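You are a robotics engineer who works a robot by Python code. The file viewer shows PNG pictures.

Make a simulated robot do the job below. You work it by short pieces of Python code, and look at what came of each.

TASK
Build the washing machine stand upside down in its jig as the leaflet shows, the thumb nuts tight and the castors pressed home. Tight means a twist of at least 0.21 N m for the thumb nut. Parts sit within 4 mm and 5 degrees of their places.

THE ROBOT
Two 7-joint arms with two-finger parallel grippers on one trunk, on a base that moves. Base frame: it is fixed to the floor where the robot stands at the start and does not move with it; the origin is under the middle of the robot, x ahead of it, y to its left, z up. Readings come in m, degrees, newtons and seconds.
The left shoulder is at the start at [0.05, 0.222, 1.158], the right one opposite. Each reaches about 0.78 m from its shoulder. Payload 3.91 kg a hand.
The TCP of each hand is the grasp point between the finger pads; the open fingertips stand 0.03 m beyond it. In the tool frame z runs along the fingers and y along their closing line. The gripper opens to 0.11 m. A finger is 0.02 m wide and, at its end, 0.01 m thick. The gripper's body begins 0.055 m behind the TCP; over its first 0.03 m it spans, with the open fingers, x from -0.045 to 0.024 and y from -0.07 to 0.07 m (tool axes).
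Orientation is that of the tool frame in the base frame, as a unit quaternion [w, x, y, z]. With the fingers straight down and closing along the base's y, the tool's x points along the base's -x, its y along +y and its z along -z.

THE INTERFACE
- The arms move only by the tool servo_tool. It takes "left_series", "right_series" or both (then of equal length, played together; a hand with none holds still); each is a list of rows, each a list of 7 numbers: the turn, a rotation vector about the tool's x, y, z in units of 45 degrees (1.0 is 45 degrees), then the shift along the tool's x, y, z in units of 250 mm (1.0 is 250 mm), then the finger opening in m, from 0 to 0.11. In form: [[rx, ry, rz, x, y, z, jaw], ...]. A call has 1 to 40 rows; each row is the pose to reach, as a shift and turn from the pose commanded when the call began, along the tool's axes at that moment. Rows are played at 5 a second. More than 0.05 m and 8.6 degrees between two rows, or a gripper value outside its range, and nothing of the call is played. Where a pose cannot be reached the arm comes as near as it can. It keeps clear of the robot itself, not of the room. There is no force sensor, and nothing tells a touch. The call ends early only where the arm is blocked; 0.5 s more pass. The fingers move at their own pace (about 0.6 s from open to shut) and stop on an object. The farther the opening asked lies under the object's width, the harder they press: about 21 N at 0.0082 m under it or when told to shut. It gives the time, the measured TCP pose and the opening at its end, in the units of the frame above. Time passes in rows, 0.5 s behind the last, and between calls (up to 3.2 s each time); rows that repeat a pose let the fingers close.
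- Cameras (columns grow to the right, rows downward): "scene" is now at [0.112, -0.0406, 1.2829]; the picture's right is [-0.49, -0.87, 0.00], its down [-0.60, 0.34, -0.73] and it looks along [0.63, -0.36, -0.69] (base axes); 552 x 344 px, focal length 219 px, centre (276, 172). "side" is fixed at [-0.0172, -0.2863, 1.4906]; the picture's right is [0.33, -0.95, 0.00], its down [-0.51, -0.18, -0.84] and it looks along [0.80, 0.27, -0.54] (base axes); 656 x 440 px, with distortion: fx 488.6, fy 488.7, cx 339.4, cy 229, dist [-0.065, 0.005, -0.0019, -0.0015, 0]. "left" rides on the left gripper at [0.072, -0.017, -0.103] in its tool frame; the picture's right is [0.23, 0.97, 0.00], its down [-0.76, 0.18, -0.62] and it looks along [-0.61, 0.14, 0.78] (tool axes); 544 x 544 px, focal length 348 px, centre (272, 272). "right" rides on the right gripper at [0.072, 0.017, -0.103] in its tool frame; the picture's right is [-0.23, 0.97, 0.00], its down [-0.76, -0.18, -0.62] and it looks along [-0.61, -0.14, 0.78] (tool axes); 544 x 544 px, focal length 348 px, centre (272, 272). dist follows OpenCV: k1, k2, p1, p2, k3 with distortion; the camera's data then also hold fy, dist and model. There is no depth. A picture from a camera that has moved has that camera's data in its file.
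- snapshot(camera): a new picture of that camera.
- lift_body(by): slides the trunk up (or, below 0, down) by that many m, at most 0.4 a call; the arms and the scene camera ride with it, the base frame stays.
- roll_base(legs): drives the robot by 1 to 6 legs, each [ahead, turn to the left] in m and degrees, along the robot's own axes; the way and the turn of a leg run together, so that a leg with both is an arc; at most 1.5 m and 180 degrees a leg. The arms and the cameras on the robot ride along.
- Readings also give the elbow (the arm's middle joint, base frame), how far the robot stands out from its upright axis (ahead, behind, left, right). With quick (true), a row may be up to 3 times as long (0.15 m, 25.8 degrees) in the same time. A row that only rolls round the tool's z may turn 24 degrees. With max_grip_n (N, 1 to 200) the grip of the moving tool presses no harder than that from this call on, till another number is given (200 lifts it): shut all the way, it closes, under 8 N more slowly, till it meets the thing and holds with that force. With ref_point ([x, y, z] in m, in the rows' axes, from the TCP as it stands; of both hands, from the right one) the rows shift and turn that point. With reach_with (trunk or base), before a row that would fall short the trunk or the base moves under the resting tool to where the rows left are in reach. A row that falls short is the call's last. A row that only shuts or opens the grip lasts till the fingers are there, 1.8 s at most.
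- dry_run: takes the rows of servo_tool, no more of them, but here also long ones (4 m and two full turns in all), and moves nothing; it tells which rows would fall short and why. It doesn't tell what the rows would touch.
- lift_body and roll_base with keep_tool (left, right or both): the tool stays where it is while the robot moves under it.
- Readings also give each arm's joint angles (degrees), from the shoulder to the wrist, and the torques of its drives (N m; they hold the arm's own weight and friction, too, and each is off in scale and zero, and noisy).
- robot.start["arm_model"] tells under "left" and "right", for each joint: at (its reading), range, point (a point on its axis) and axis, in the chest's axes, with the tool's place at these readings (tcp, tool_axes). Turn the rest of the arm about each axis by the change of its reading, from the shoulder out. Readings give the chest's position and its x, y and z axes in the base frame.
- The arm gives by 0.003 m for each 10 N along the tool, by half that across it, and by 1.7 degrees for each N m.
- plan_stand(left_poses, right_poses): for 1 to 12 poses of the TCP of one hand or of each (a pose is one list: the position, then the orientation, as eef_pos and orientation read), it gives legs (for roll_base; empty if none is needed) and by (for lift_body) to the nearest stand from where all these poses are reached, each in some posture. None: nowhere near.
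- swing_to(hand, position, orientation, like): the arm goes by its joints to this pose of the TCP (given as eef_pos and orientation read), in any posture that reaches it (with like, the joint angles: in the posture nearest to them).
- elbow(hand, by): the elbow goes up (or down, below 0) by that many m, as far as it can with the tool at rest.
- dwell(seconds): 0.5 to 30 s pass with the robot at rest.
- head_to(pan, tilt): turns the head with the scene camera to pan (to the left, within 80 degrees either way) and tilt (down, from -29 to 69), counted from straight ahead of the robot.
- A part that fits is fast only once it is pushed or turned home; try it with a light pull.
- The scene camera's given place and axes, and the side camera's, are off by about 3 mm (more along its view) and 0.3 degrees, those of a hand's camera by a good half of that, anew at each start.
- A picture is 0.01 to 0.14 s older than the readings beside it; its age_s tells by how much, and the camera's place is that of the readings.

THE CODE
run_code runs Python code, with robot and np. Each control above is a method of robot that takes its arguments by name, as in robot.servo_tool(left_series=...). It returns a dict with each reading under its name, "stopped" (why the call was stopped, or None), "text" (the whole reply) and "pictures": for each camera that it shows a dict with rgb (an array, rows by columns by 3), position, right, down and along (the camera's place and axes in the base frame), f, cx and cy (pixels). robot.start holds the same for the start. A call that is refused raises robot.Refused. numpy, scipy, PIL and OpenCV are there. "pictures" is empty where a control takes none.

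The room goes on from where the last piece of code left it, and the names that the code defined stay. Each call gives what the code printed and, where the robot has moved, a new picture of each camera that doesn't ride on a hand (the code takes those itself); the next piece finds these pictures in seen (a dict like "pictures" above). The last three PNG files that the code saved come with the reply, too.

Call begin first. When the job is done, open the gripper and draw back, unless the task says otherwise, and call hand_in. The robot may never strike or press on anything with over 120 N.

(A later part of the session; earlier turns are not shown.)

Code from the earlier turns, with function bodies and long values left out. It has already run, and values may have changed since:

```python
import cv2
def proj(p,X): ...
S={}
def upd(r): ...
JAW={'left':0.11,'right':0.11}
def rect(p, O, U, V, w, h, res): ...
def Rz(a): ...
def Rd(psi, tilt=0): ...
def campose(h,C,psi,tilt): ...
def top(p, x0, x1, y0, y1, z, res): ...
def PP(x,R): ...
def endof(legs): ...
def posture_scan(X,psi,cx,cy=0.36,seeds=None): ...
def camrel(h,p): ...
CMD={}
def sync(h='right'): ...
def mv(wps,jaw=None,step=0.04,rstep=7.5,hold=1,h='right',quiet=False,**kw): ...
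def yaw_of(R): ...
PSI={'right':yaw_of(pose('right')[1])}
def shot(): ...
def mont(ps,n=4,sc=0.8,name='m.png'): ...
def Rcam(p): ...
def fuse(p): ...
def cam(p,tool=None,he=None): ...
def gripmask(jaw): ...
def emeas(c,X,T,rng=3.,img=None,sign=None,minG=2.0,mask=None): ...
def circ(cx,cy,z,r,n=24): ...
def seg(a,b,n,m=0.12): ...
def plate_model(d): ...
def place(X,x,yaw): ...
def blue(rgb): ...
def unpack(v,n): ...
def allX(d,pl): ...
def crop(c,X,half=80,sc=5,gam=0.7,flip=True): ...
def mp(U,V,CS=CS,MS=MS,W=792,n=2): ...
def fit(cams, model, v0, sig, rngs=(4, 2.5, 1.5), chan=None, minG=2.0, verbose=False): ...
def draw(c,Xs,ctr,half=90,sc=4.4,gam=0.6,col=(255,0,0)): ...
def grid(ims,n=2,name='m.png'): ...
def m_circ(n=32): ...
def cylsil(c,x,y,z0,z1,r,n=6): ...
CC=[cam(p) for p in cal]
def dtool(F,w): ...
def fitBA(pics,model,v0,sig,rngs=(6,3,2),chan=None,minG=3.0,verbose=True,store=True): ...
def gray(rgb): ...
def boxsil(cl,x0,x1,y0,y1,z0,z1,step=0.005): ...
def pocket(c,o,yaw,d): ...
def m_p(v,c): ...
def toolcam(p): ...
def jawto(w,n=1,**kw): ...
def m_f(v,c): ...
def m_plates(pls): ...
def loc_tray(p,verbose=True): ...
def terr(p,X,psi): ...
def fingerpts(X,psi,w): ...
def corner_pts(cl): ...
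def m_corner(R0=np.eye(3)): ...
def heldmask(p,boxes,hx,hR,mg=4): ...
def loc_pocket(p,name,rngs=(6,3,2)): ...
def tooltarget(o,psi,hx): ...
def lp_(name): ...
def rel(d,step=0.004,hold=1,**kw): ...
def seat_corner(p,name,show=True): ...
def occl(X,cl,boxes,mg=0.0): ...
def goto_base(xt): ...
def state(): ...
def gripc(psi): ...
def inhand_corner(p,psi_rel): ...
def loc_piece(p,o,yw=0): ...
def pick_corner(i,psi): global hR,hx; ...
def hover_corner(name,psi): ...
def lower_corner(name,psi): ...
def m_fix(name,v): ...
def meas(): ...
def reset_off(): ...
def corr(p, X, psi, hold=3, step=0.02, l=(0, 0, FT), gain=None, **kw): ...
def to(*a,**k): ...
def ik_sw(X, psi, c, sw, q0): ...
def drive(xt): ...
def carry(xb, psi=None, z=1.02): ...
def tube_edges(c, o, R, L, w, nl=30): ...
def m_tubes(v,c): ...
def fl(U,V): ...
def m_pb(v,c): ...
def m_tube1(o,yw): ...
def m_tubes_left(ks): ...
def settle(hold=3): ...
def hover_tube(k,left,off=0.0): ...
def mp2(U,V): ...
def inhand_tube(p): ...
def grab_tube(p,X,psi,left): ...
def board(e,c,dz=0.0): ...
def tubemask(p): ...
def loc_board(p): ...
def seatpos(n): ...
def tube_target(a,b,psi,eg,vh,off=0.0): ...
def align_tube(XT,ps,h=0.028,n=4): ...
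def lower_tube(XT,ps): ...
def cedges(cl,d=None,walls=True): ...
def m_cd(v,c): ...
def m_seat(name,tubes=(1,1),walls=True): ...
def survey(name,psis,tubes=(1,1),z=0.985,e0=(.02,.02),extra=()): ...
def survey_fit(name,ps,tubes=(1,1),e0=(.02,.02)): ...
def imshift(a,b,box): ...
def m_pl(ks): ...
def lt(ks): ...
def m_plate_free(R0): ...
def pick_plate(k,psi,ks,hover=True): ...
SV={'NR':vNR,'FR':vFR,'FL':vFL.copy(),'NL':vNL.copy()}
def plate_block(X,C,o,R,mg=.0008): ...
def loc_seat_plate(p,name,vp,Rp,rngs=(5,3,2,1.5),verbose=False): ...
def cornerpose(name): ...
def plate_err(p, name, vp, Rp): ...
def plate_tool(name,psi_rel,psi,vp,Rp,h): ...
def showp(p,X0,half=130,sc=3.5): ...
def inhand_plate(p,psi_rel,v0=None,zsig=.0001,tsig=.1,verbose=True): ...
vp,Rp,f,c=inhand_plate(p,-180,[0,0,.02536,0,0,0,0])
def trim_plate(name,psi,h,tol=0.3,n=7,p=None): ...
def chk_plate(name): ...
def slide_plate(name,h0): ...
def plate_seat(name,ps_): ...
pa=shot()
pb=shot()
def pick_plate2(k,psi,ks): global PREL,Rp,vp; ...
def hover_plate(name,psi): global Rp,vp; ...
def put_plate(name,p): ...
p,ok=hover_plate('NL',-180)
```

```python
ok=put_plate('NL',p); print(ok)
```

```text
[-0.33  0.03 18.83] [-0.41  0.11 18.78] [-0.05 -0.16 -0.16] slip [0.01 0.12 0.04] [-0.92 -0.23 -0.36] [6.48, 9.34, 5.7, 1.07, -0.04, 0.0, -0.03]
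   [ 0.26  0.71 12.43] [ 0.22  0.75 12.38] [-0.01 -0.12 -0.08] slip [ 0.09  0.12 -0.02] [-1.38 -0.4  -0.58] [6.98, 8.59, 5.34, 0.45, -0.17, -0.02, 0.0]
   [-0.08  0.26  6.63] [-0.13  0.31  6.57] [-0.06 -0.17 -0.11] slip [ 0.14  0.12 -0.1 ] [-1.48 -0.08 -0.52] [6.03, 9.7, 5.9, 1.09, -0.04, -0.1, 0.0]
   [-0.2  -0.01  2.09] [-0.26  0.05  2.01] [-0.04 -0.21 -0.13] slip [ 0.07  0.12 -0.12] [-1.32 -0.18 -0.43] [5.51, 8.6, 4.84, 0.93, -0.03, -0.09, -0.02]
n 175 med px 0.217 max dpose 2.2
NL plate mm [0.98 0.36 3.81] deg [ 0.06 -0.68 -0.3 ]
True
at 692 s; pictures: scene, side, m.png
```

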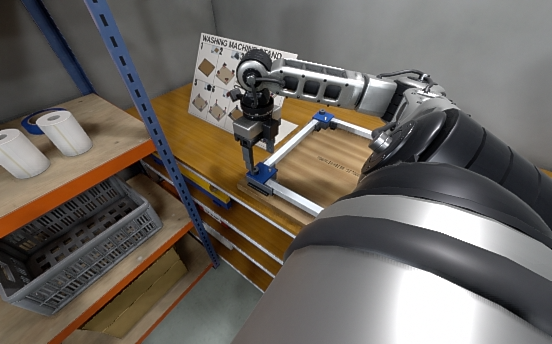

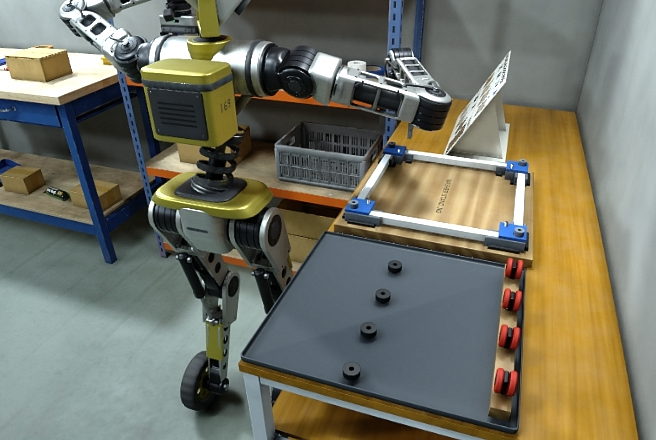

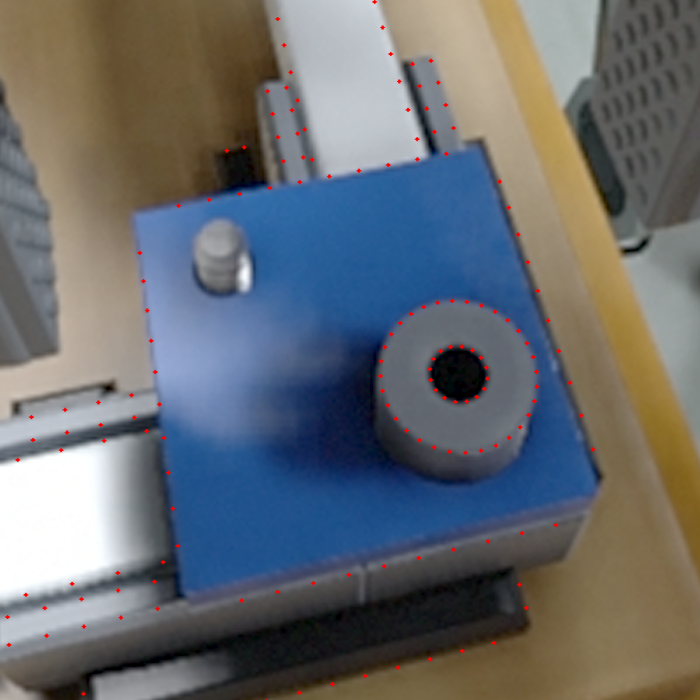

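```python
def m_topfix(name,nut=False):
    m=m_seat(name); o,Rc=cornerpose(name)
    def f(v,c):
        X,T,vis,_=m(SV[name],c); Xl=(X-o)@Rc; cl=Rc.T@(c['position']-o); top=Xl[:,2]>.015
        vis=vis&(top|~occl(Xl,cl,[(-.044,.019,-.044,.019,-.002,.009)],.001))
        if nut: vis=vis&~occl(Xl,cl,[(-.045,-.013,-.045,-.013,.008,nut)])
        return X,T,vis,None
    return f
def plate_seat(name,ps_,nut=False,show=True):
    o,Rc=cornerpose(name); f0=m_plate_free(Rc); o0=o+Rc@[-.0125,-.0125,.0083]
    fitBA(ps_,m_topfix(name,nut),[],[],(4,2.5,1.5),None,2.5)
    def f(v,c):
        X2,T2,v2,sg=f0(np.r_[o0+v[:3],v[3:]],c); cl=Rc.T@(c['position']-o)
        v2=v2&~occl((X2-o)@Rc,cl,[(-.0125,.0125,-.0125,.0125,.009,.022),(-.0345,-.0235,-.0345,-.0235,.009,.021)]+([(-.046,-.012,-.046,-.012,.009,nut)] if nut else [])); v2[40:]=False
        return X2,T2,v2,sg
    v=fit([cam(q) for q in ps_],f,np.zeros(6),[.0006,.0006,.002,1,1,.6],(4,2.5,1.5),blue,4,True)
    print(name,'plate mm',(v[:3]*1000).round(2),'deg',v[3:].round(2))
    if show: grid([draw(cam(q),(lambda r:r[0][r[2]])(f(v,cam(q))),o0,100,2.6) for q in ps_],len(ps_))
    return v
plate_seat('NR',[pa,pb],show=False)
ps_=[shot()]
for psi in (-90,-270): to(CMD['right'][0],psi,hold=3); ps_.append(shot())
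plate_seat('NL',ps_)
def nutgeo(x,y,z,ph,af=None,rh=None):
    af=af or NUT[0]; rh=rh or NUT[1]; Xs=[];Ts=[]
    for k in range(12):
        a=np.radians(ph+30*k); u=np.array([np.cos(a),np.sin(a),0]); t=np.array([-u[1],u[0],0])
        for s_ in (-.0022,-.0008,.0008,.0022): Xs.append(u*af/2+t*s_);Ts.append(t)
    X2,T2,_=circ(0,0,0,rh,16)
    return np.vstack([Xs,X2])+[x,y,z],np.vstack([Ts,T2])
NUT=[.0283,.0042]
for x in (.8018,.7018):
    best=None
    for ph in (0,10,20):
        v=fit(CC,lambda v,c:(*nutgeo(*v),np.ones(64,bool),None),[x,-.1282,.871,ph,.0283,.0042],[.001,.001,.001,10,.001,.001],(2,1.5,1.2),None,2)
        print(v,round(fit.last[2],3))
```

```text
n 251 med px 0.163 max dpose 1.3
n 66 med px 0.2
NR plate mm [-0.94 -0.23  0.14] deg [ 0.76 -0.9   0.21]
n 390 med px 0.176 max dpose 2.1
n 108 med px 0.197
NL plate mm [-0.23 -0.08  0.44] deg [ 0.1  -0.86  0.1 ]
[ 0.8018 -0.1282  0.8714  2.657   0.0292  0.0043] 0.279
[ 0.8018 -0.1281  0.8715 14.2155  0.0289  0.0043] 0.261
[ 0.8018 -0.1281  0.8715 14.708   0.0289  0.0043] 0.264
[ 0.7018 -0.1282  0.8705  1.6918  0.0284  0.0044] 0.338
[ 0.7018 -0.1282  0.8703 14.7883  0.028   0.0044] 0.23
[ 0.7018 -0.1282  0.8703 14.818   0.028   0.0044] 0.232
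at 701 s; pictures: scene, side, m.png
```

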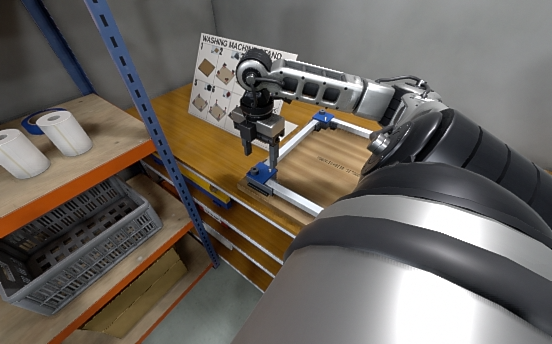

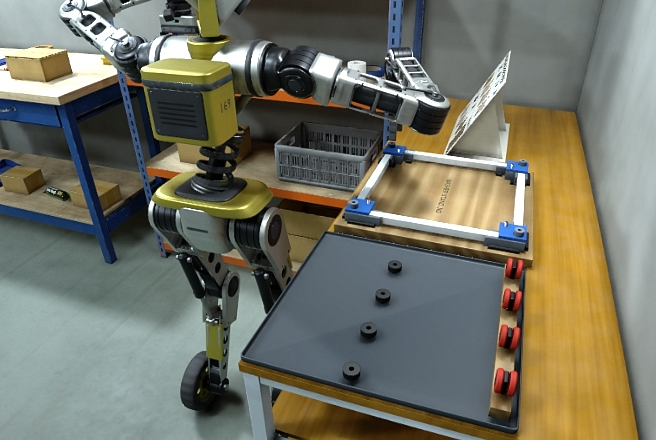

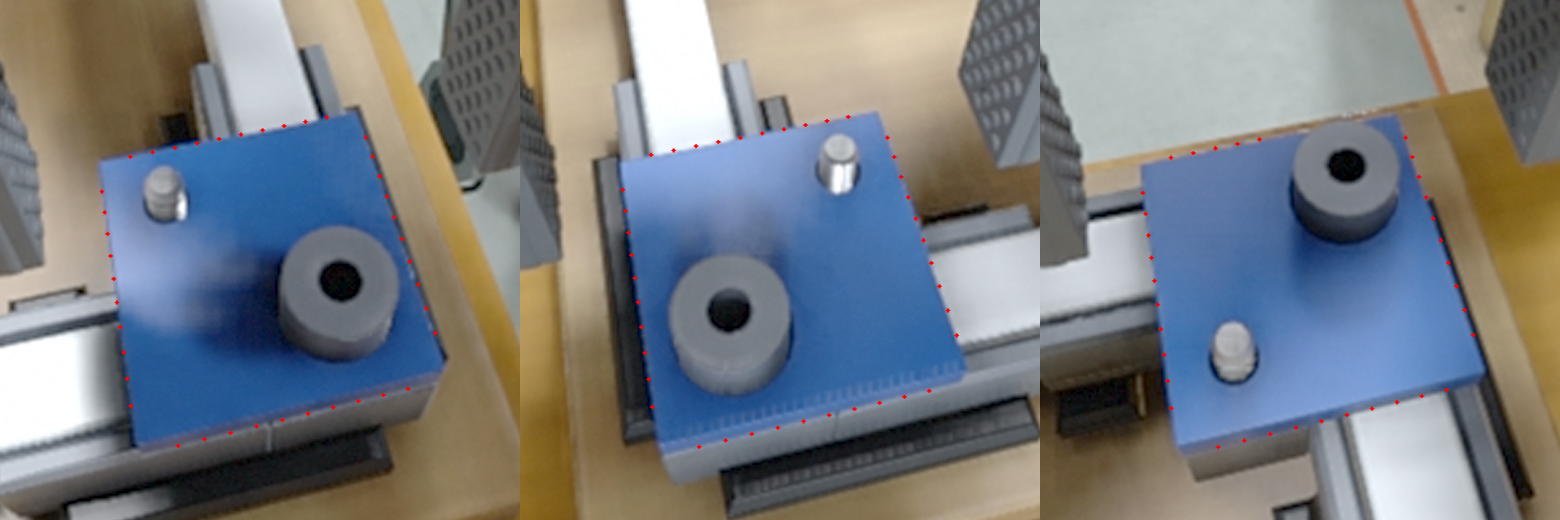

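```python
NUT=[.0285,.0043]; ZN=0.8709; FTT=0.0317
NUTS=[np.array([x,-.1282,ZN]) for x in (.8018,.7018,.6017,.5016)]
def m_nuts(ks):
    def f(v,c):
        r=[nutgeo(*NUTS[k],15) for k in ks]; X=np.vstack([a[0] for a in r]); return X,np.vstack([a[1] for a in r]),np.ones(len(X),bool),None
    return f
def ln(ks):
    p=shot(); fitBA([p],m_nuts(ks),[],[],(7,3,2,1.5),None,2,False); return p
def inhand_nut(p,z,ph=None,zsig=.0001,verbose=False):
    c=dict(toolcam(p)); m=np.ones((544,544),np.uint8); cv2.fillConvexPoly(m,np.array([[0,346],[544,266],[544,544],[0,544]]),0); m[:4]=0
    for s in(-1,1):
        pts=[[a,s*(p['jaw']/2+b),zz] for a in(-.011,.011) for (b,zz) in((-.0005,z),(.011,z),(-.0005,-.06),(.024,-.06))]
        cv2.fillConvexPoly(m,cv2.convexHull(proj(c,np.array(pts)).astype(np.int32)),0)
    c['mask']=m
    f=lambda v,c:(*nutgeo(*v),np.ones(64,bool),None)
    best=None
    for ph0 in ([0,10,20] if ph is None else [ph]):
        v=fit([c],f,[0,0,z,ph0],[.002,.001,zsig,6],(6,3,2,1.5),None,2,verbose)
        M,N,err=fit.last
        r=((proj(c,f(v,c)[0])-M[0][0])*M[0][1]).sum(1); sc=np.minimum(np.abs(r[M[0][2]]),1).mean()
        if best is None or sc<best[0]: best=(sc,v)
    return best[1],f,c
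def pick_nut(k,psi,ks):
    global vn
    X=np.array([*NUTS[k][:2],0.88505])
    to(X+[0,0,.09],psi,jaw=0.038,hold=0); to(X+[0,0,.03],psi); settle(); state()
    p=ln(ks); e=terr(p,X+[0,0,.03],psi); print(e,fitBA.last[1:]); assert np.abs(e[0]).max()<5
    corr(p,X+[0,0,.019],psi,step=.007); p=ln(ks); e=terr(p,X+[0,0,.019],psi); print(e); assert np.abs(e[0]).max()<2.5
    corr(p,X+[0,0,.005],psi,step=.005); p=ln(ks); e=terr(p,X+[0,0,.005],psi); print(e)
    corr(p,X-[0,0,.0008],psi,step=.003); p=ln(ks); e=terr(p,X,psi); print('at grip',e)
    jawto(0.0,3); print('width',S['right_width']); assert 0.025<S['right_width']<0.031
    rel([0,0,.02],step=.005,hold=0); rel([0,0,.07],step=.02,hold=2)
    q=shot(); vn,f,c=inhand_nut(q,0.88505-ZN); print('in hand',(vn[:3]*1000).round(2),vn[3].round(1),S['right_width'])
    grid([draw(c,f(vn,c)[0],[0,0,.02],80,5)],1)
to([1.25,-0.05,1.02],-200,hold=0)
carry(0.50,-105)
pick_nut(0,-45,[0,1,2,3])
```

```text
base [0.5019 0.3678 1.3   ]
q [26.8, 101.3, -54.3, 106.0, -87.0, 61.8, -126.1] elbow [ 0.55 -0.15  1.24]
(array([ 0.51, -1.64, -1.21]), array([-0.01,  0.39, -0.1 ])) (np.int64(118), np.float64(0.31310657927590746))
(array([-0.47,  0.85,  0.32]), array([ 0.04,  0.4 , -0.13]))
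(array([0.08, 0.37, 1.17]), array([-0.02,  0.37, -0.14]))
at grip (array([ 0.25,  0.71, -0.21]), array([ 0.06,  0.37, -0.14]))
width 0.0291
in hand [-0.69  0.09 14.21] 0.7 0.0291
at 723 s; pictures: scene, side, m.png
```

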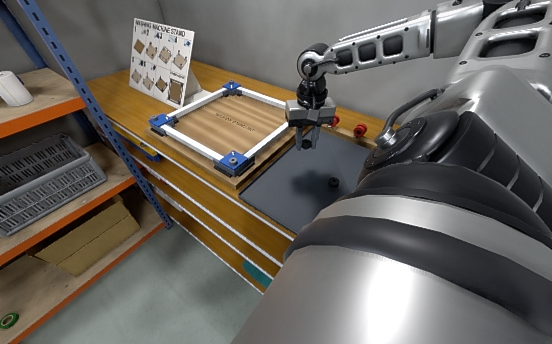

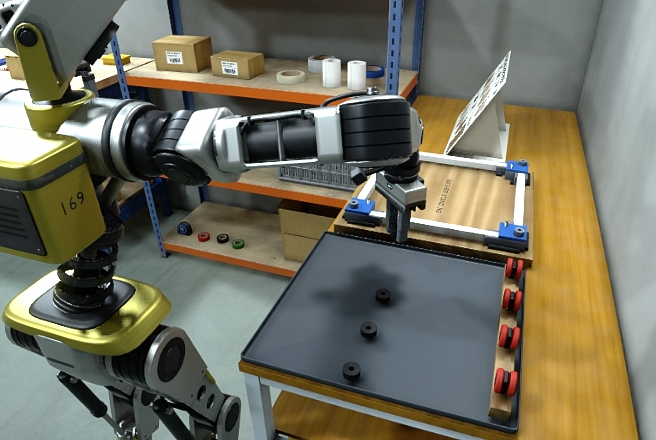

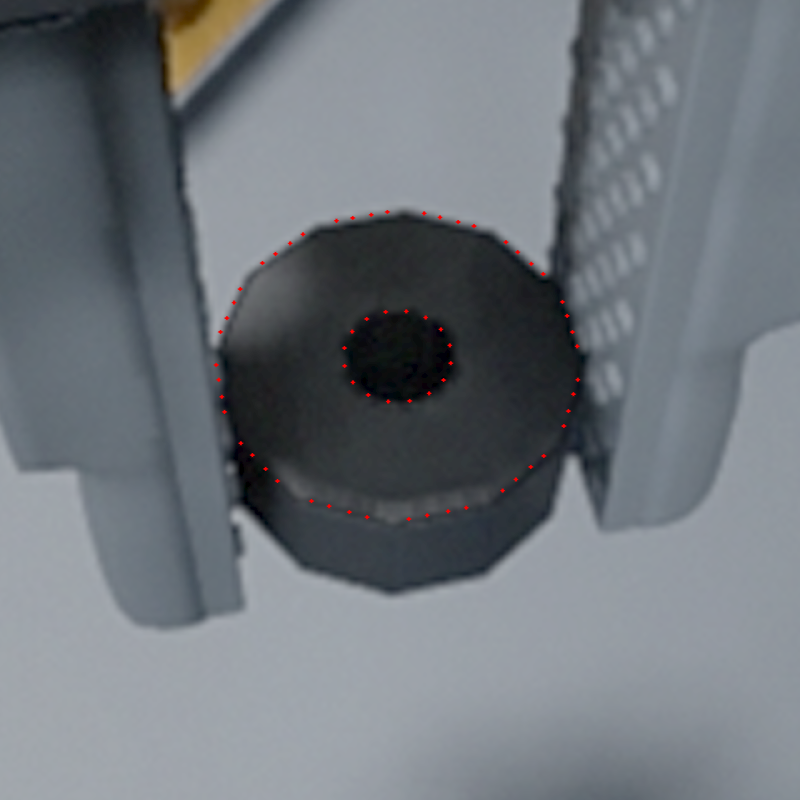

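```python
ZS=0.0197  # stud top over the block's top
def loc_top(p,name,boxes=None,nut=False,rngs=(5,3,2,1.5),free=True,hx=np.zeros(3),hR=np.eye(3)):
    if boxes: p['mask']=heldmask(p,boxes,hx,hR,3)
    m=m_seat(name); o,Rc=cornerpose(name)
    def f(v,c):
        sv=SV[name].copy(); sv[0]+=v[0]; sv[1]+=v[1]; sv[3]+=v[2]
        X,T,vis,_=m(sv,c); Xl=(X-o)@Rc; cl=Rc.T@(c['position']-o); top=Xl[:,2]>.015
        vis=vis&(top|~occl(Xl,cl,[(-.044,.019,-.044,.019,-.002,.009)],.001))
        if nut: vis=vis&~occl(Xl,cl,[(-.045,-.013,-.045,-.013,.008,nut)])
        return X,T,vis,None
    v=fitBA([p],f,[0,0,0],[.0003,.0003,.2] if free else [1e-6,1e-6,1e-4],rngs,None,2.5,False)
    p['f_']=lambda _,c:f(v,c); p['corner']=(o+[v[0],v[1],0],Rz(v[2])@Rc); return p
def nutbox(): return [(vn[0]-.015,vn[0]+.015,-.015,.015,vn[2],vn[2]+.018)]
def nut_err(p):
    x,R=p['tool']; o,Rc=p['corner']
    return (x+R@(vn[:3]+[0,0,.0176])-(o+Rc@[-.029,-.029,ZS]))*1000
def trim(measure,h,tol=.35,n=8):
    E=[]
    for i in range(n):
        p,e=measure(); xc,Rc=CMD['right']; print('  ',e.round(2),fitBA.last[1],round(fitBA.last[2],2))
        tgt=xc-(e-[0,0,h*1000])*1e-3; E.append(tgt)
        if np.hypot(*e[:2])<tol+.02*i and abs(e[2]-h*1000)<1.2: return p,e,True
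        if i==n-1: break
        t=np.mean(E[1:] if len(E)>2 else E[-1:],0)
        mv([(t+[0,0,.004],Rc),(t,Rc)],step=.004,hold=3)
    return p,e,False
def studpos(name): o,Rc=cornerpose(name); return o+Rc@[-.029,-.029,ZS]
def hover_nut(name,psi):
    XT=studpos(name)-Rd(psi)@(vn[:3]+[0,0,.0176])
    to(XT+[0,0,.06],psi,step=.03); state(); to(XT+[0,0,.012],psi,step=.012); settle()
    def ms():
        p=loc_top(shot(),name,nutbox()); return p,nut_err(p)
    p,e=ms(); print(e); assert np.abs(e-[0,0,12]).max()<5
    corr(p,XT+[0,0,.004],psi,step=.004)
    p,e,ok=trim(ms,.004)
    grid([showp(p,XT+[0,0,-.03],130,3)],1); return p,e,ok
carry(0.62,-45)
p,e,ok=hover_nut('NR',-45); print(ok,S['text'])
```

```text
base [0.6121 0.3685 1.2   ]
q [33.2, 82.1, -28.7, 115.3, -93.9, 96.8, -105.0] elbow [ 0.72 -0.14  1.17]
[ 0.019   0.8888 11.862 ]
   [-0.7   0.36  4.85] 114 0.19
   [-0.08 -0.49  4.36] 112 0.17
   [0.19 0.72 3.84] 113 0.17
   [ 0.86 -0.22  3.36] 112 0.18
   [-0.27 -0.77  3.96] 113 0.17
   [-0.   -0.59  4.12] 112 0.19
   [ 0.52 -0.15  3.97] 111 0.18
   [ 0.48 -0.24  4.46] 113 0.15
False time: 742.5
left_eef_pos: [0.891, 0.6107, 1.1684]
left_orientation: [0.0, -0.013, 1.0, -0.002]
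left_width: 0.11
left_joint angles: [123.8, 66.5, -88.5, 130.8, 122.1, -104.7, 69.1]
left_joint torques: [6.49, -2.63, 2.93, -2.61, 0.0, -0.12, -0.08]
left_elbow: [0.7704, 0.8606, 1.2768]
right_eef_pos: [0.9779, -0.0183, 0.9523]
right_orientation: [0.001, 0.38, 0.925, 0.003]
right_width: 0.0291
right_joint angles: [27.0, 81.4, -32.7, 113.8, -99.2, 87.8, -105.9]
right_joint torques: [6.28, 8.73, 5.56, 0.39, -0.01, 0.01, 0.01]
right_elbow: [0.7162, -0.1443, 1.1552]
right joints allow a turn about the tool's z of: [280.0, -60.0]
trunk travel left (down, up): [-0.439, 0.043]
robot x, y, heading: [0.6126, 0.3685, 1.2]
stands out: [0.41, 0.293, 0.546, 0.579]
chest position: [0.6166, 0.3702, 1.198]
chest axes: [[0.9998, 0.019, 0.0], [-0.019, 0.9998, 0.0], [0.0, 0.0, 1.0]]
head pan, tilt: [-54.9, 44.9]
at 743 s; pictures: scene, side, m.png
```

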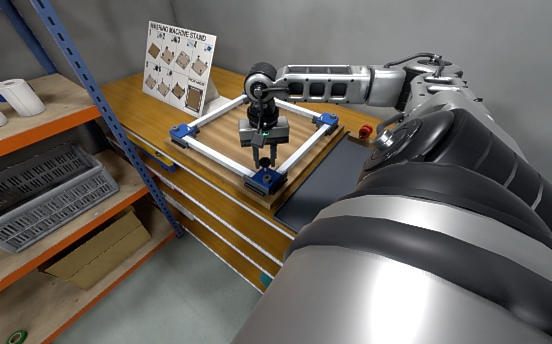

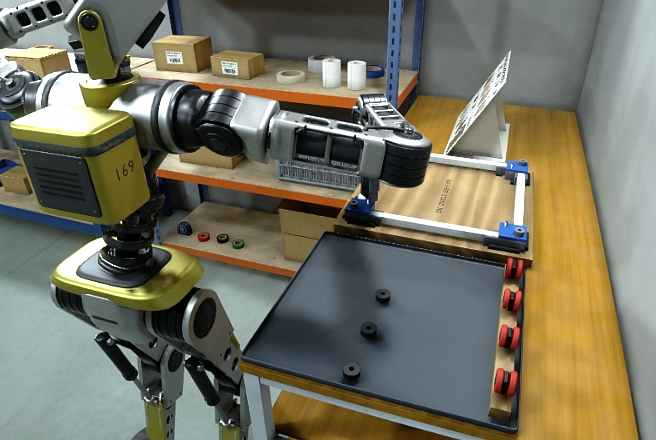

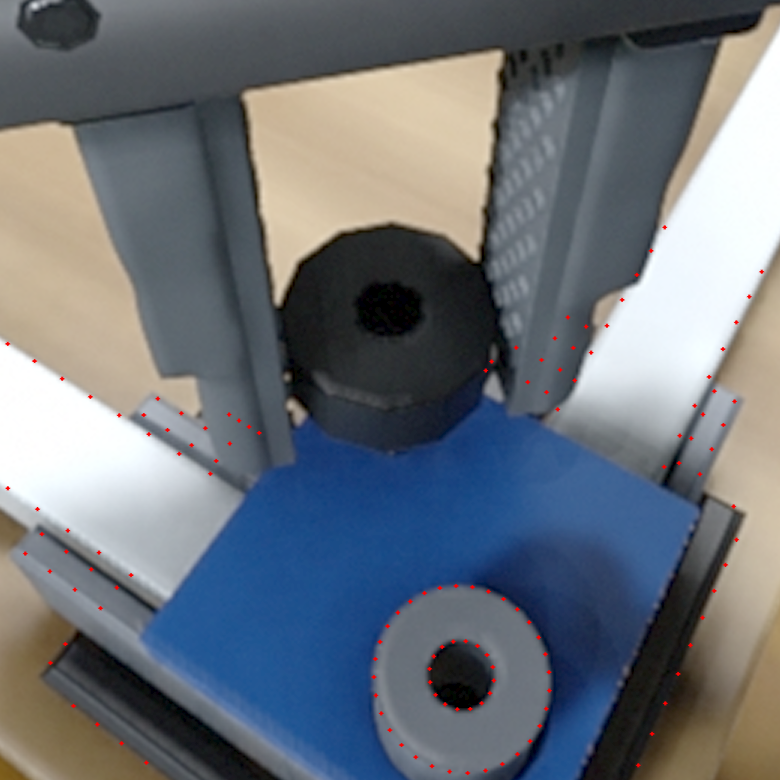

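```python
def nstat(name,tag=''):
    p=loc_top(shot(),name,nutbox()); e=nut_err(p); xc=CMD['right'][0]
    v2=inhand_nut(p,vn[2],vn[3],zsig=.0001)[0]
    print(tag,'nut vs stud top',e.round(2),'lag z',round((p['tool'][0][2]-xc[2])*1000,2),'inhand d',((v2-vn)[:3]*1000).round(2),round(v2[3]-vn[3],1),'tq',S['right_joint torques'][3:],'w',S['right_width'])
    return p,e
p,e=nstat('NR'); LAG0=p['tool'][0][2]-CMD['right'][0][2]
for i in range(4):
    rel([0,0,-.0025],hold=2,step=.002); p,e=nstat('NR')
    if p['tool'][0][2]-CMD['right'][0][2]-LAG0>0.0018: break
grid([showp(p,CMD['right'][0]+[0,0,-.025],130,3)],1)
```

```text
nut vs stud top [ 0.48 -0.24  4.46] lag z 1.25 inhand d [ 0.08 -0.2   0.04] 0.8 tq [0.39, -0.01, 0.01, 0.01] w 0.0291
 nut vs stud top [ 0.47 -0.29  1.95] lag z 1.24 inhand d [ 0.07 -0.17  0.03] 1.2 tq [0.32, -0.02, -0.02, 0.01] w 0.0291
 nut vs stud top [-0.14  0.25 -0.97] lag z 0.82 inhand d [ 0.1  -0.21  0.04] 0.0 tq [0.39, 0.17, -0.12, -0.07] w 0.0291
 nut vs stud top [-0.23  0.19 -2.61] lag z 1.68 inhand d [ 0.1  -0.19  0.03] 0.6 tq [0.36, 0.01, -0.02, -0.03] w 0.0291
 nut vs stud top [ 0.32 -0.2  -4.98] lag z 1.81 inhand d [ 0.04 -0.16  0.04] -2.5 tq [0.53, 0.16, 0.12, 0.0] w 0.0291
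at 746 s; pictures: scene, side, m.png
```

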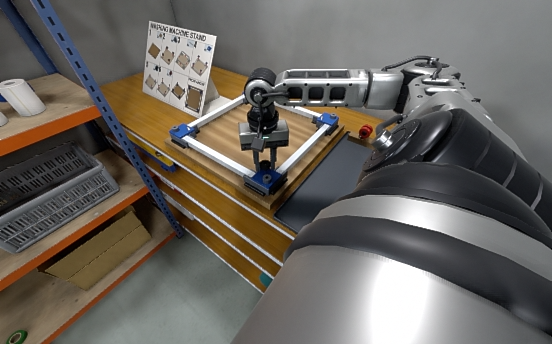

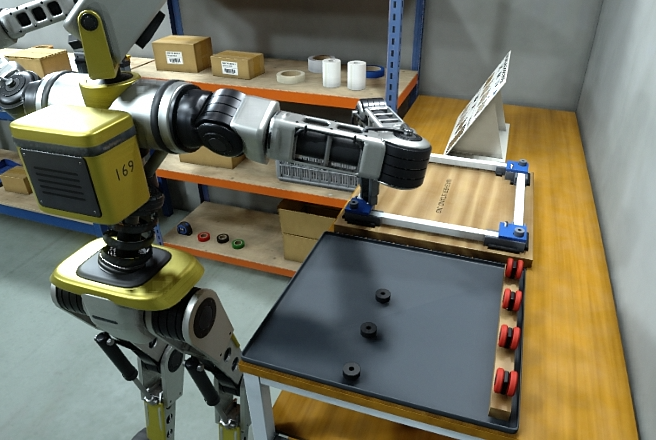

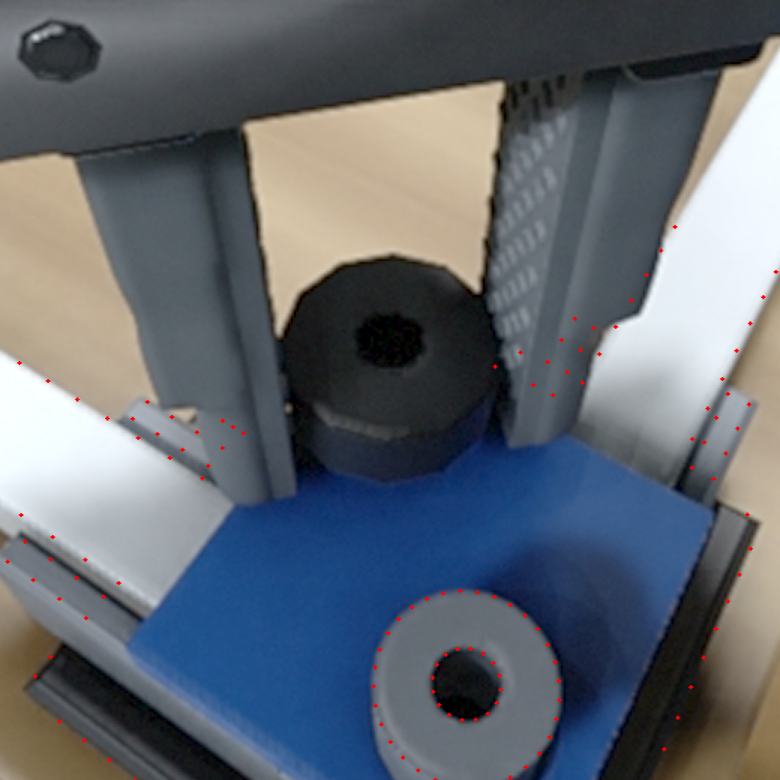

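```python
for i in range(3):
    rel([0,0,-.002],hold=2,step=.002); p,e=nstat('NR')
    if p['tool'][0][2]-CMD['right'][0][2]-LAG0>0.0018: break
```

```text
nut vs stud top [ 0.35 -0.18 -5.01] lag z 3.78 inhand d [ 0.01 -0.16  0.04] -2.8 tq [0.34, -0.03, -0.31, -0.01] w 0.0291
at 747 s; pictures: scene, side
```

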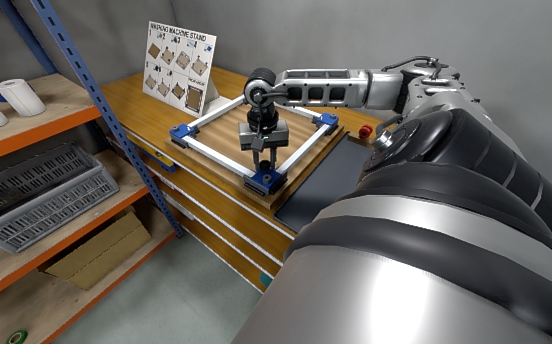

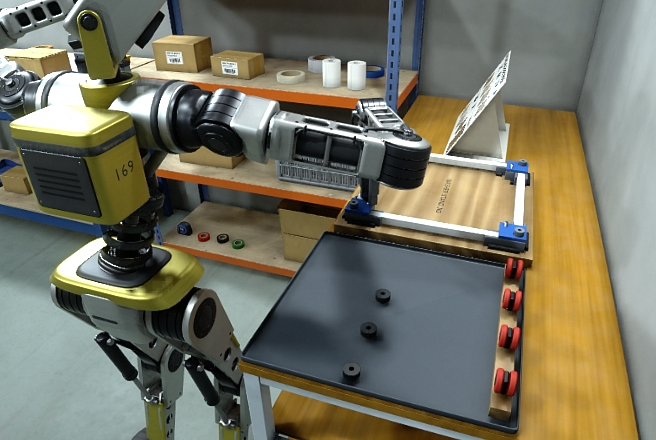

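```python
def twist(dpsi,dz=0.,pivot=(0,0),rstep=8.,hold=2,**kw):
    # dpsi<0: clockwise seen from above; about a tool-fixed pivot
    x0,R0=CMD['right']; pv=np.array([pivot[0],pivot[1],0.]); n=max(1,int(np.ceil(abs(dpsi)/rstep))); rows=[]
    for i in range(1,n+1):
        a=-dpsi*i/n; t=pv-Rz(a)@pv+[0,0,-dz*i/n]
        rows.append([0.,0.,float(a/45),*[float(k/.25) for k in t],float(JAW['right'])])
    rows+=[rows[-1]]*hold; assert len(rows)<=40
    r=upd(robot.servo_tool(right_series=rows,**kw))
    CMD['right']=(x0+R0@t,R0@Rz(a)); PSI['right']+=dpsi
    if r.get('stopped') or 'short' in r['text']: print(r['text']); sync()
    return r
for i in range(3):
    twist(-88,-.0003,vn[:2]); p,e=nstat('NR',PSI['right']); print(S['right_joint angles'], round(yaw_of(p['tool'][1]@CMD['right'][1].T@Rd(0)),2))
grid([showp(p,CMD['right'][0]+[0,0,-.025],130,3)],1)
```

```text
-133 nut vs stud top [-0.05 -0.43 -5.12] lag z 3.97 inhand d [ 0.32 -0.17 -0.09] -1.6 tq [0.58, 0.36, -0.33, 0.01] w 0.0291
[24.2, 80.0, -30.9, 113.4, -101.2, 87.7, -17.7] 0.12
-221 nut vs stud top [-0.28  0.13 -5.62] lag z 3.77 inhand d [ 0.1  -0.46 -0.  ] -0.2 tq [0.25, -0.14, -0.17, 0.0] w 0.0291
[22.0, 79.1, -28.1, 113.3, -101.9, 88.7, 70.0] 0.08
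-309 nut vs stud top [ 0.25  0.32 -6.22] lag z 3.47 inhand d [ 0.34 -0.29 -0.09] 0.7 tq [0.09, -0.1, 0.22, 0.01] w 0.0291
[19.0, 78.4, -24.7, 113.4, -102.4, 89.4, 157.6] 0.3
at 755 s; pictures: scene, side, m.png
```

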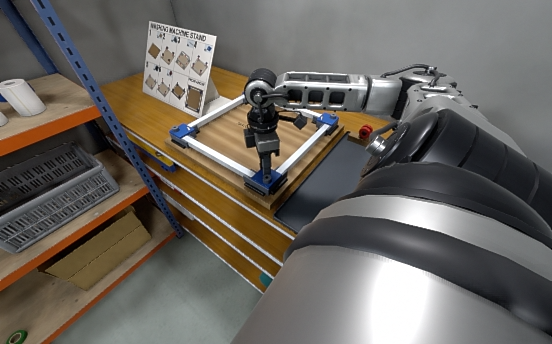

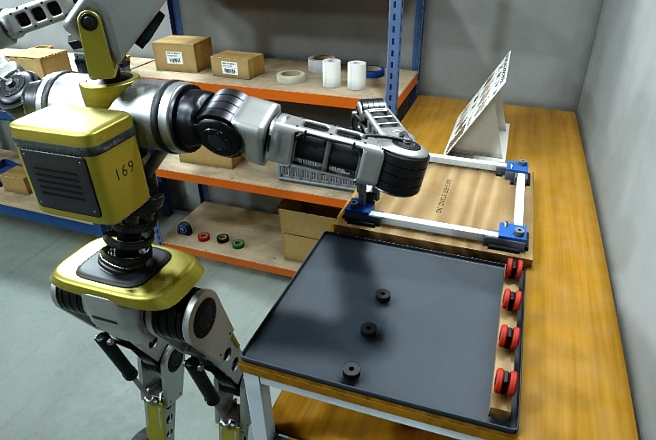

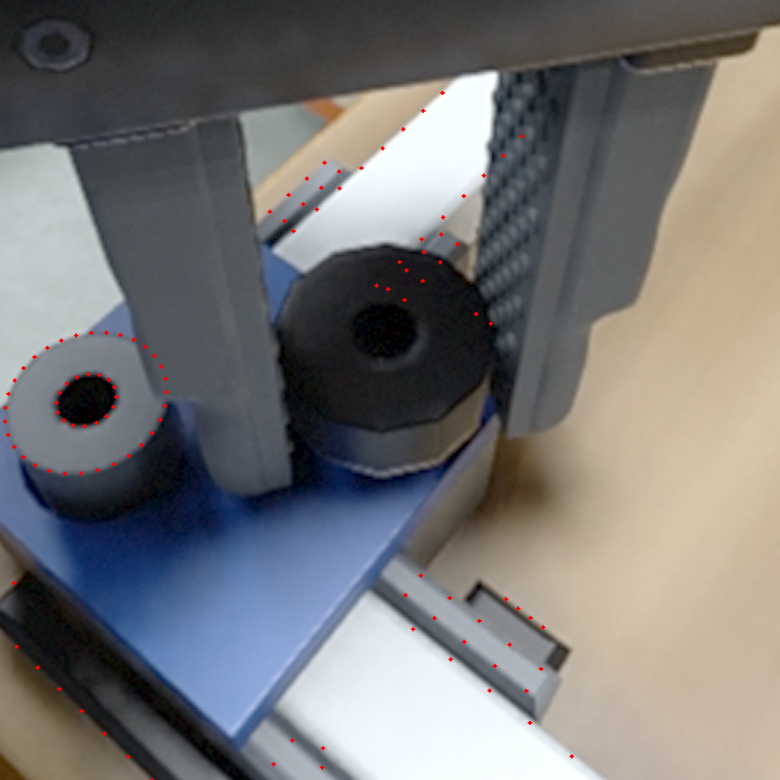

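```python
def nut_free(p,name,z0):
    # nut top height over the block's top, from a picture with known corner
    o,Rc=p['corner']; s=o+Rc@[-.029,-.029,0]; c=dict(cam(p)); best=None
    for ph0 in (0,10,20):
        f=lambda v,c:(*nutgeo(*v),np.ones(64,bool),None)
        v=fit([c],f,[s[0],s[1],s[2]+z0,ph0],[.00015,.00015,.002,6],(5,3,2,1.5),None,2)
        M,N,err=fit.last; r=((proj(c,f(v,c)[0])-M[0][0])*M[0][1]).sum(1); sc=np.minimum(np.abs(r[M[0][2]]),1).mean()
        if best is None or sc<best[0]: best=(sc,v)
    return best[1][2]-s[2],best[1][3]%30
def regrip(name,psi0,ztop,depth=0.0125):
    # from open fingers beside the nut: rise over the boss, turn back, centre, go down, close
    s=studpos(name)-[0,0,ZS]
    zup=s[2]+0.0245+FTT
    x,R=CMD['right']; mv((np.array([x[0],x[1],zup-OFFN[2]]),R),step=.006,hold=0)
    jawto(0.038)
    x=CMD['right'][0]; n=int(np.ceil(abs(psi0-PSI['right'])/22)); twist(psi0-PSI['right'],rstep=22,hold=1)
    X=np.array([s[0],s[1],zup]); mv([(X-OFFN+[0,0,.003],Rd(psi0)),(X-OFFN,Rd(psi0))],step=.004,hold=2); PSI['right']=psi0
    p=loc_top(shot(),name,None,nut=ztop+.001); o,Rc=p['corner']; s2=o+Rc@[-.029,-.029,0]
    x,R=p['tool']; d=(x+R@[0,0,.025])-(CMD['right'][0]+[0,0,-.025])-[s2[0]-s[0],s2[1]-s[1],0]
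    OFFN[:]=OFFN+0.5*(d-OFFN)
    zt,ph=nut_free(p,name,ztop)
    print('  regrip: nut top',round(zt*1000,2),'phase',round(ph,1),'off',(d*1000).round(1))
    mv((np.array([s[0],s[1],s[2]+ztop-depth+FTT])-OFFN,Rd(psi0)),step=.005,hold=1)
    jawto(0.0,2); return zt,ph,p
def tstat(name,tag=''):
    global vn
    p=loc_top(shot(),name,[(-.016,.016,-.015,.015,.013,.038)]); x,R=p['tool']; o,Rc=p['corner']
    ye=yaw_of(R@CMD['right'][1].T@Rd(0))
    print('  ',tag,'tip z',round((x[2]-FTT-o[2])*1000,2),'lag z',round((x[2]-CMD['right'][0][2]-OFFN[2])*1000,1),'yaw lag',round(ye,2),'tq7',S['right_joint torques'][6],'j7',S['right_joint angles'][6],'w',S['right_width'])
    return p,S['right_joint torques'][6],ye
OFFN=p['tool'][0]-CMD['right'][0]; OFFN[2]=LAG0; print(OFFN)
rel([0,0,.0022],hold=1); jawto(0.033,2)
ZTOP=0.0197-0.0062+0.0176
for s_ in range(2):
    zt,ph,pq=regrip('NR',0,ZTOP); tstat('NR','start')
    for i in range(3):
        twist(-90,-.0004); p,tq,ye=tstat('NR',PSI['right'])
        if abs(tq)>0.15: break
    if abs(tq)>0.15: break
    jawto(0.035,2); ZTOP-=0.0013
grid([showp(pq,CMD['right'][0]+[0,0,-.025],130,3),showp(p,CMD['right'][0]+[0,0,-.025],130,3)],2)
```

```text
[-0.0003  0.001   0.0013]
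  regrip: nut top 31.49 phase 22.5 off [-0.3  0.2  0.3]
   start tip z 18.05 lag z -0.5 yaw lag 0.29 tq7 -0.02 j7 -151.0 w 0.029
   -90 tip z 18.43 lag z 0.2 yaw lag -0.11 tq7 -0.04 j7 -60.5 w 0.029
   -180 tip z 17.67 lag z -0.1 yaw lag -0.03 tq7 -0.02 j7 29.4 w 0.029
   -270 tip z 18.13 lag z 0.7 yaw lag -0.08 tq7 0.0 j7 119.0 w 0.029
  regrip: nut top 30.45 phase 22.0 off [-1.1  0.8 -0.6]
   start tip z 16.68 lag z -0.6 yaw lag -0.04 tq7 -0.01 j7 -150.5 w 0.029
   -90 tip z 17.44 lag z 0.5 yaw lag 0.12 tq7 -0.01 j7 -60.7 w 0.029
   -180 tip z 17.15 lag z 0.7 yaw lag -0.06 tq7 -0.05 j7 29.4 w 0.029
   -270 tip z 17.01 lag z 0.9 yaw lag -0.05 tq7 -0.06 j7 118.9 w 0.029
at 791 s; pictures: scene, side, m.png
```

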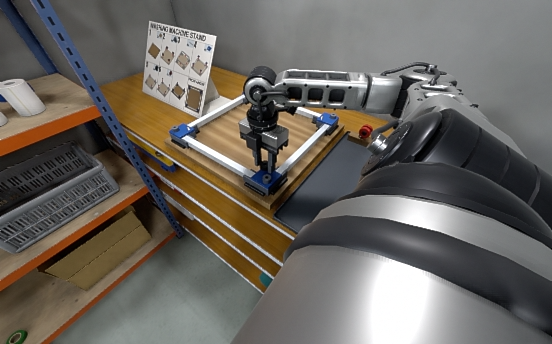

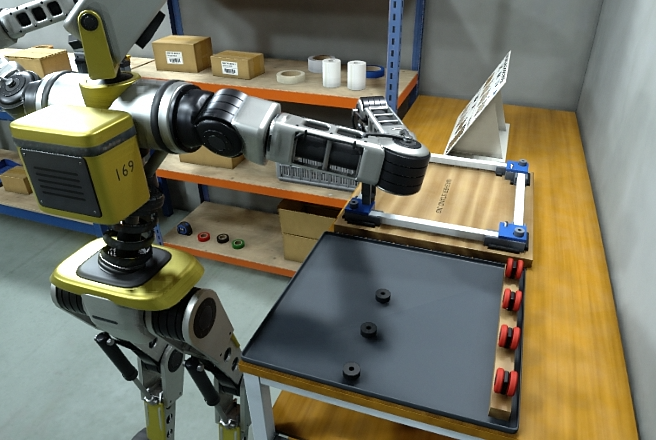

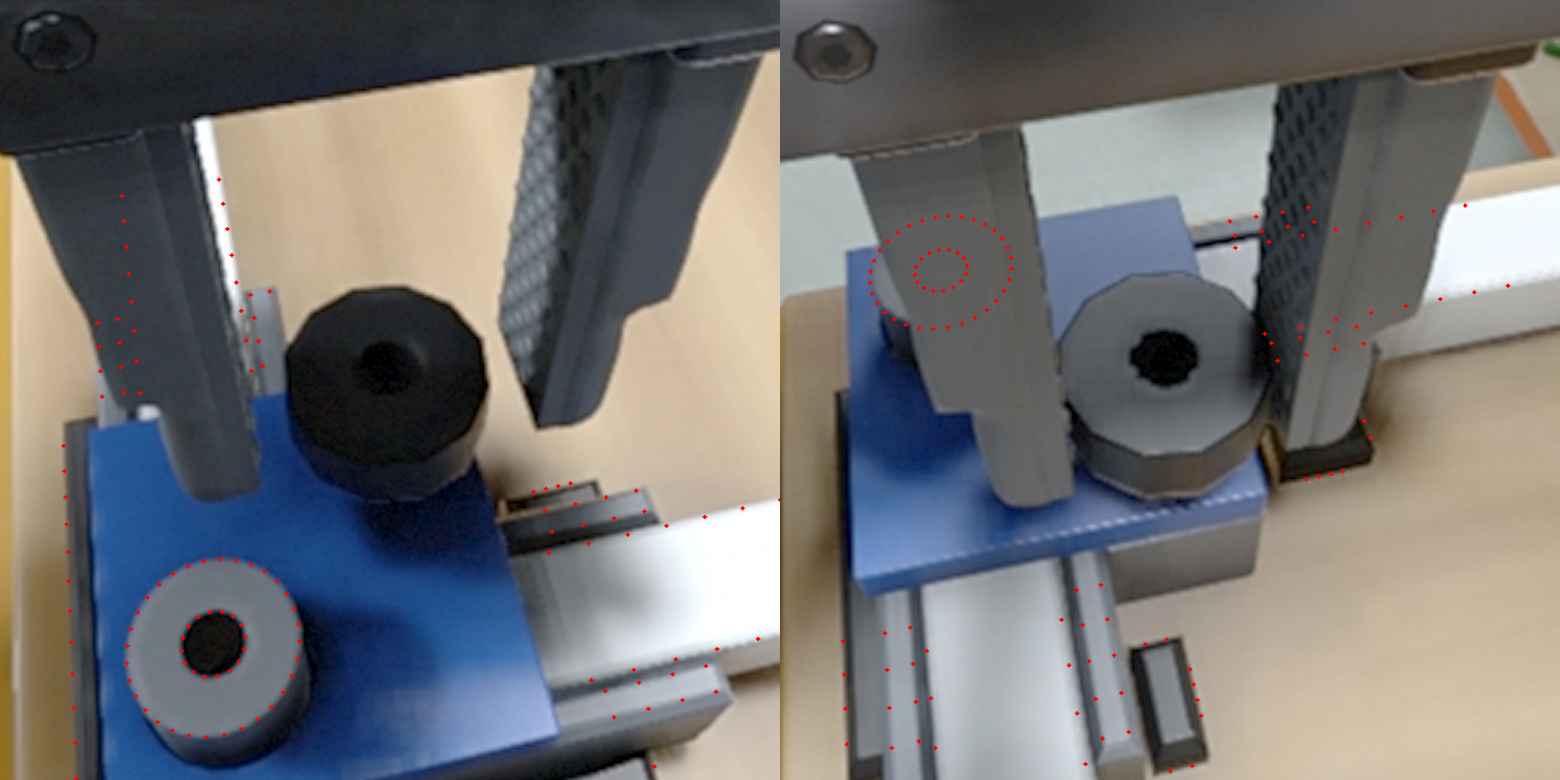

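```python
PITCH=0.00125
def regrip(name,psi0,ztop,depth=0.0125,grip=12):
    s=studpos(name)-[0,0,ZS]
    zup=s[2]+0.0245+FTT
    x,R=CMD['right']; mv((np.array([x[0],x[1],zup-OFFN[2]]),R),step=.006,hold=0)
    jawto(0.038)
    twist(psi0-PSI['right'],rstep=22,hold=1)
    X=np.array([s[0],s[1],zup]); mv([(X-OFFN+[0,0,.003],Rd(psi0)),(X-OFFN,Rd(psi0))],step=.004,hold=2); PSI['right']=psi0
    p=loc_top(shot(),name,None,nut=ztop+.001); o,Rc=p['corner']; s2=o+Rc@[-.029,-.029,0]
    x,R=p['tool']; d=(x+R@[0,0,.025])-(CMD['right'][0]+[0,0,-.025])-[s2[0]-s[0],s2[1]-s[1],0]
    OFFN[:]=OFFN+0.5*(d-OFFN)
    zt,ph=nut_free(p,name,ztop)
    print('regrip: nut top',round(zt*1000,2),'phase',round(ph,1),'off',(d*1000).round(1))
    mv((np.array([s[0],s[1],s[2]+ztop-depth+FTT])-OFFN,Rd(psi0)),step=.005,hold=1)
    jawto(0.0,1,max_grip_n=grip); jawto(0.0,3); return zt,ph,p
def rundown(name,psi0,n,span=270,step=45,grip=12):
    global ZTOP
    for s_ in range(n):
        zt,ph,pq=regrip(name,psi0,ZTOP,grip=grip); assert 0.027<S['right_width']<0.032
        ZTOP=max(0.5*(ZTOP+zt),0.0255); T=[]
        for i in range(int(span/step)):
            twist(-step,-PITCH*step/360,hold=1); tq=S['right_joint torques'][6]; T.append(tq)
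            if abs(tq)>0.14:
                print('  torques',T); tstat(name,PSI['right']); return True
            ZTOP-=PITCH*step/360
        print('  torques',T,'w',S['right_width']); jawto(0.035,2)
    return False
ZTOP=0.0295
seated=rundown('NR',0,6); print(seated,ZTOP)
```

```text
regrip: nut top 29.67 phase 21.9 off [-0.5  0.1  0.1]
  torques [0.01, -0.12, 0.02, 0.03, 0.04, 0.02] w 0.0291
regrip: nut top 28.59 phase 22.8 off [-0.1  0.6  0.3]
  torques [0.07, 0.03, 0.05, 0.07, 0.04, 0.04] w 0.0293
regrip: nut top 27.83 phase 24.1 off [-1.2  0.1 -0.1]
  torques [0.07, 0.09, 0.17]
   -135 tip z 16.54 lag z 1.8 yaw lag 0.15 tq7 0.17 j7 -16.0 w 0.0274
True 0.027444663524548864
at 840 s; pictures: scene, side
```

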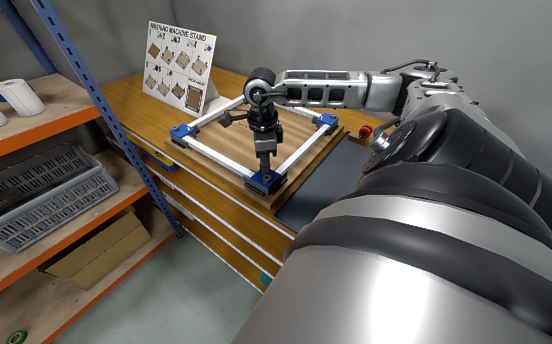

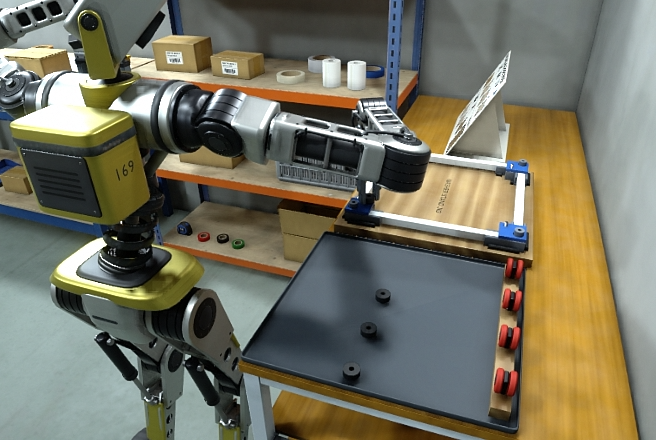

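```python
def tq7(n=4):
    T=[]
    for i in range(n): upd(robot.dwell(seconds=0.5)); T.append(S['right_joint torques'][6])
    return float(np.mean(T))
def nphase(p):
    return inhand_nut(p,FTT-0.0115,None,zsig=.001)[0]
ims=[]
p=shot(); print(nphase(p),tq7()); ims.append(draw(toolcam(p),None,[0,0,.022],70,3.5))
for i in range(5):
    twist(-10,hold=1); p=shot(); v=nphase(p); print(PSI['right'],'phase',round(v[3]%30,1),'tq',round(tq7(3),3),'w',S['right_width'],'j7',S['right_joint angles'][6])
    ims.append(draw(toolcam(p),None,[0,0,.022],70,3.5))
grid(ims,3)
```

```text
[ 0.0002 -0.      0.0184 -6.8433] 0.012499999999999999
-145 phase 22.7 tq 0.1 w 0.0274 j7 -6.1
-155 phase 21.6 tq 0.103 w 0.0274 j7 3.9
-165 phase 21.1 tq 0.127 w 0.0274 j7 14.2
-175 phase 21.4 tq 0.14 w 0.0274 j7 24.3
-185 phase 16.8 tq 0.12 w 0.0278 j7 34.0
at 854 s; pictures: scene, side, m.png
```

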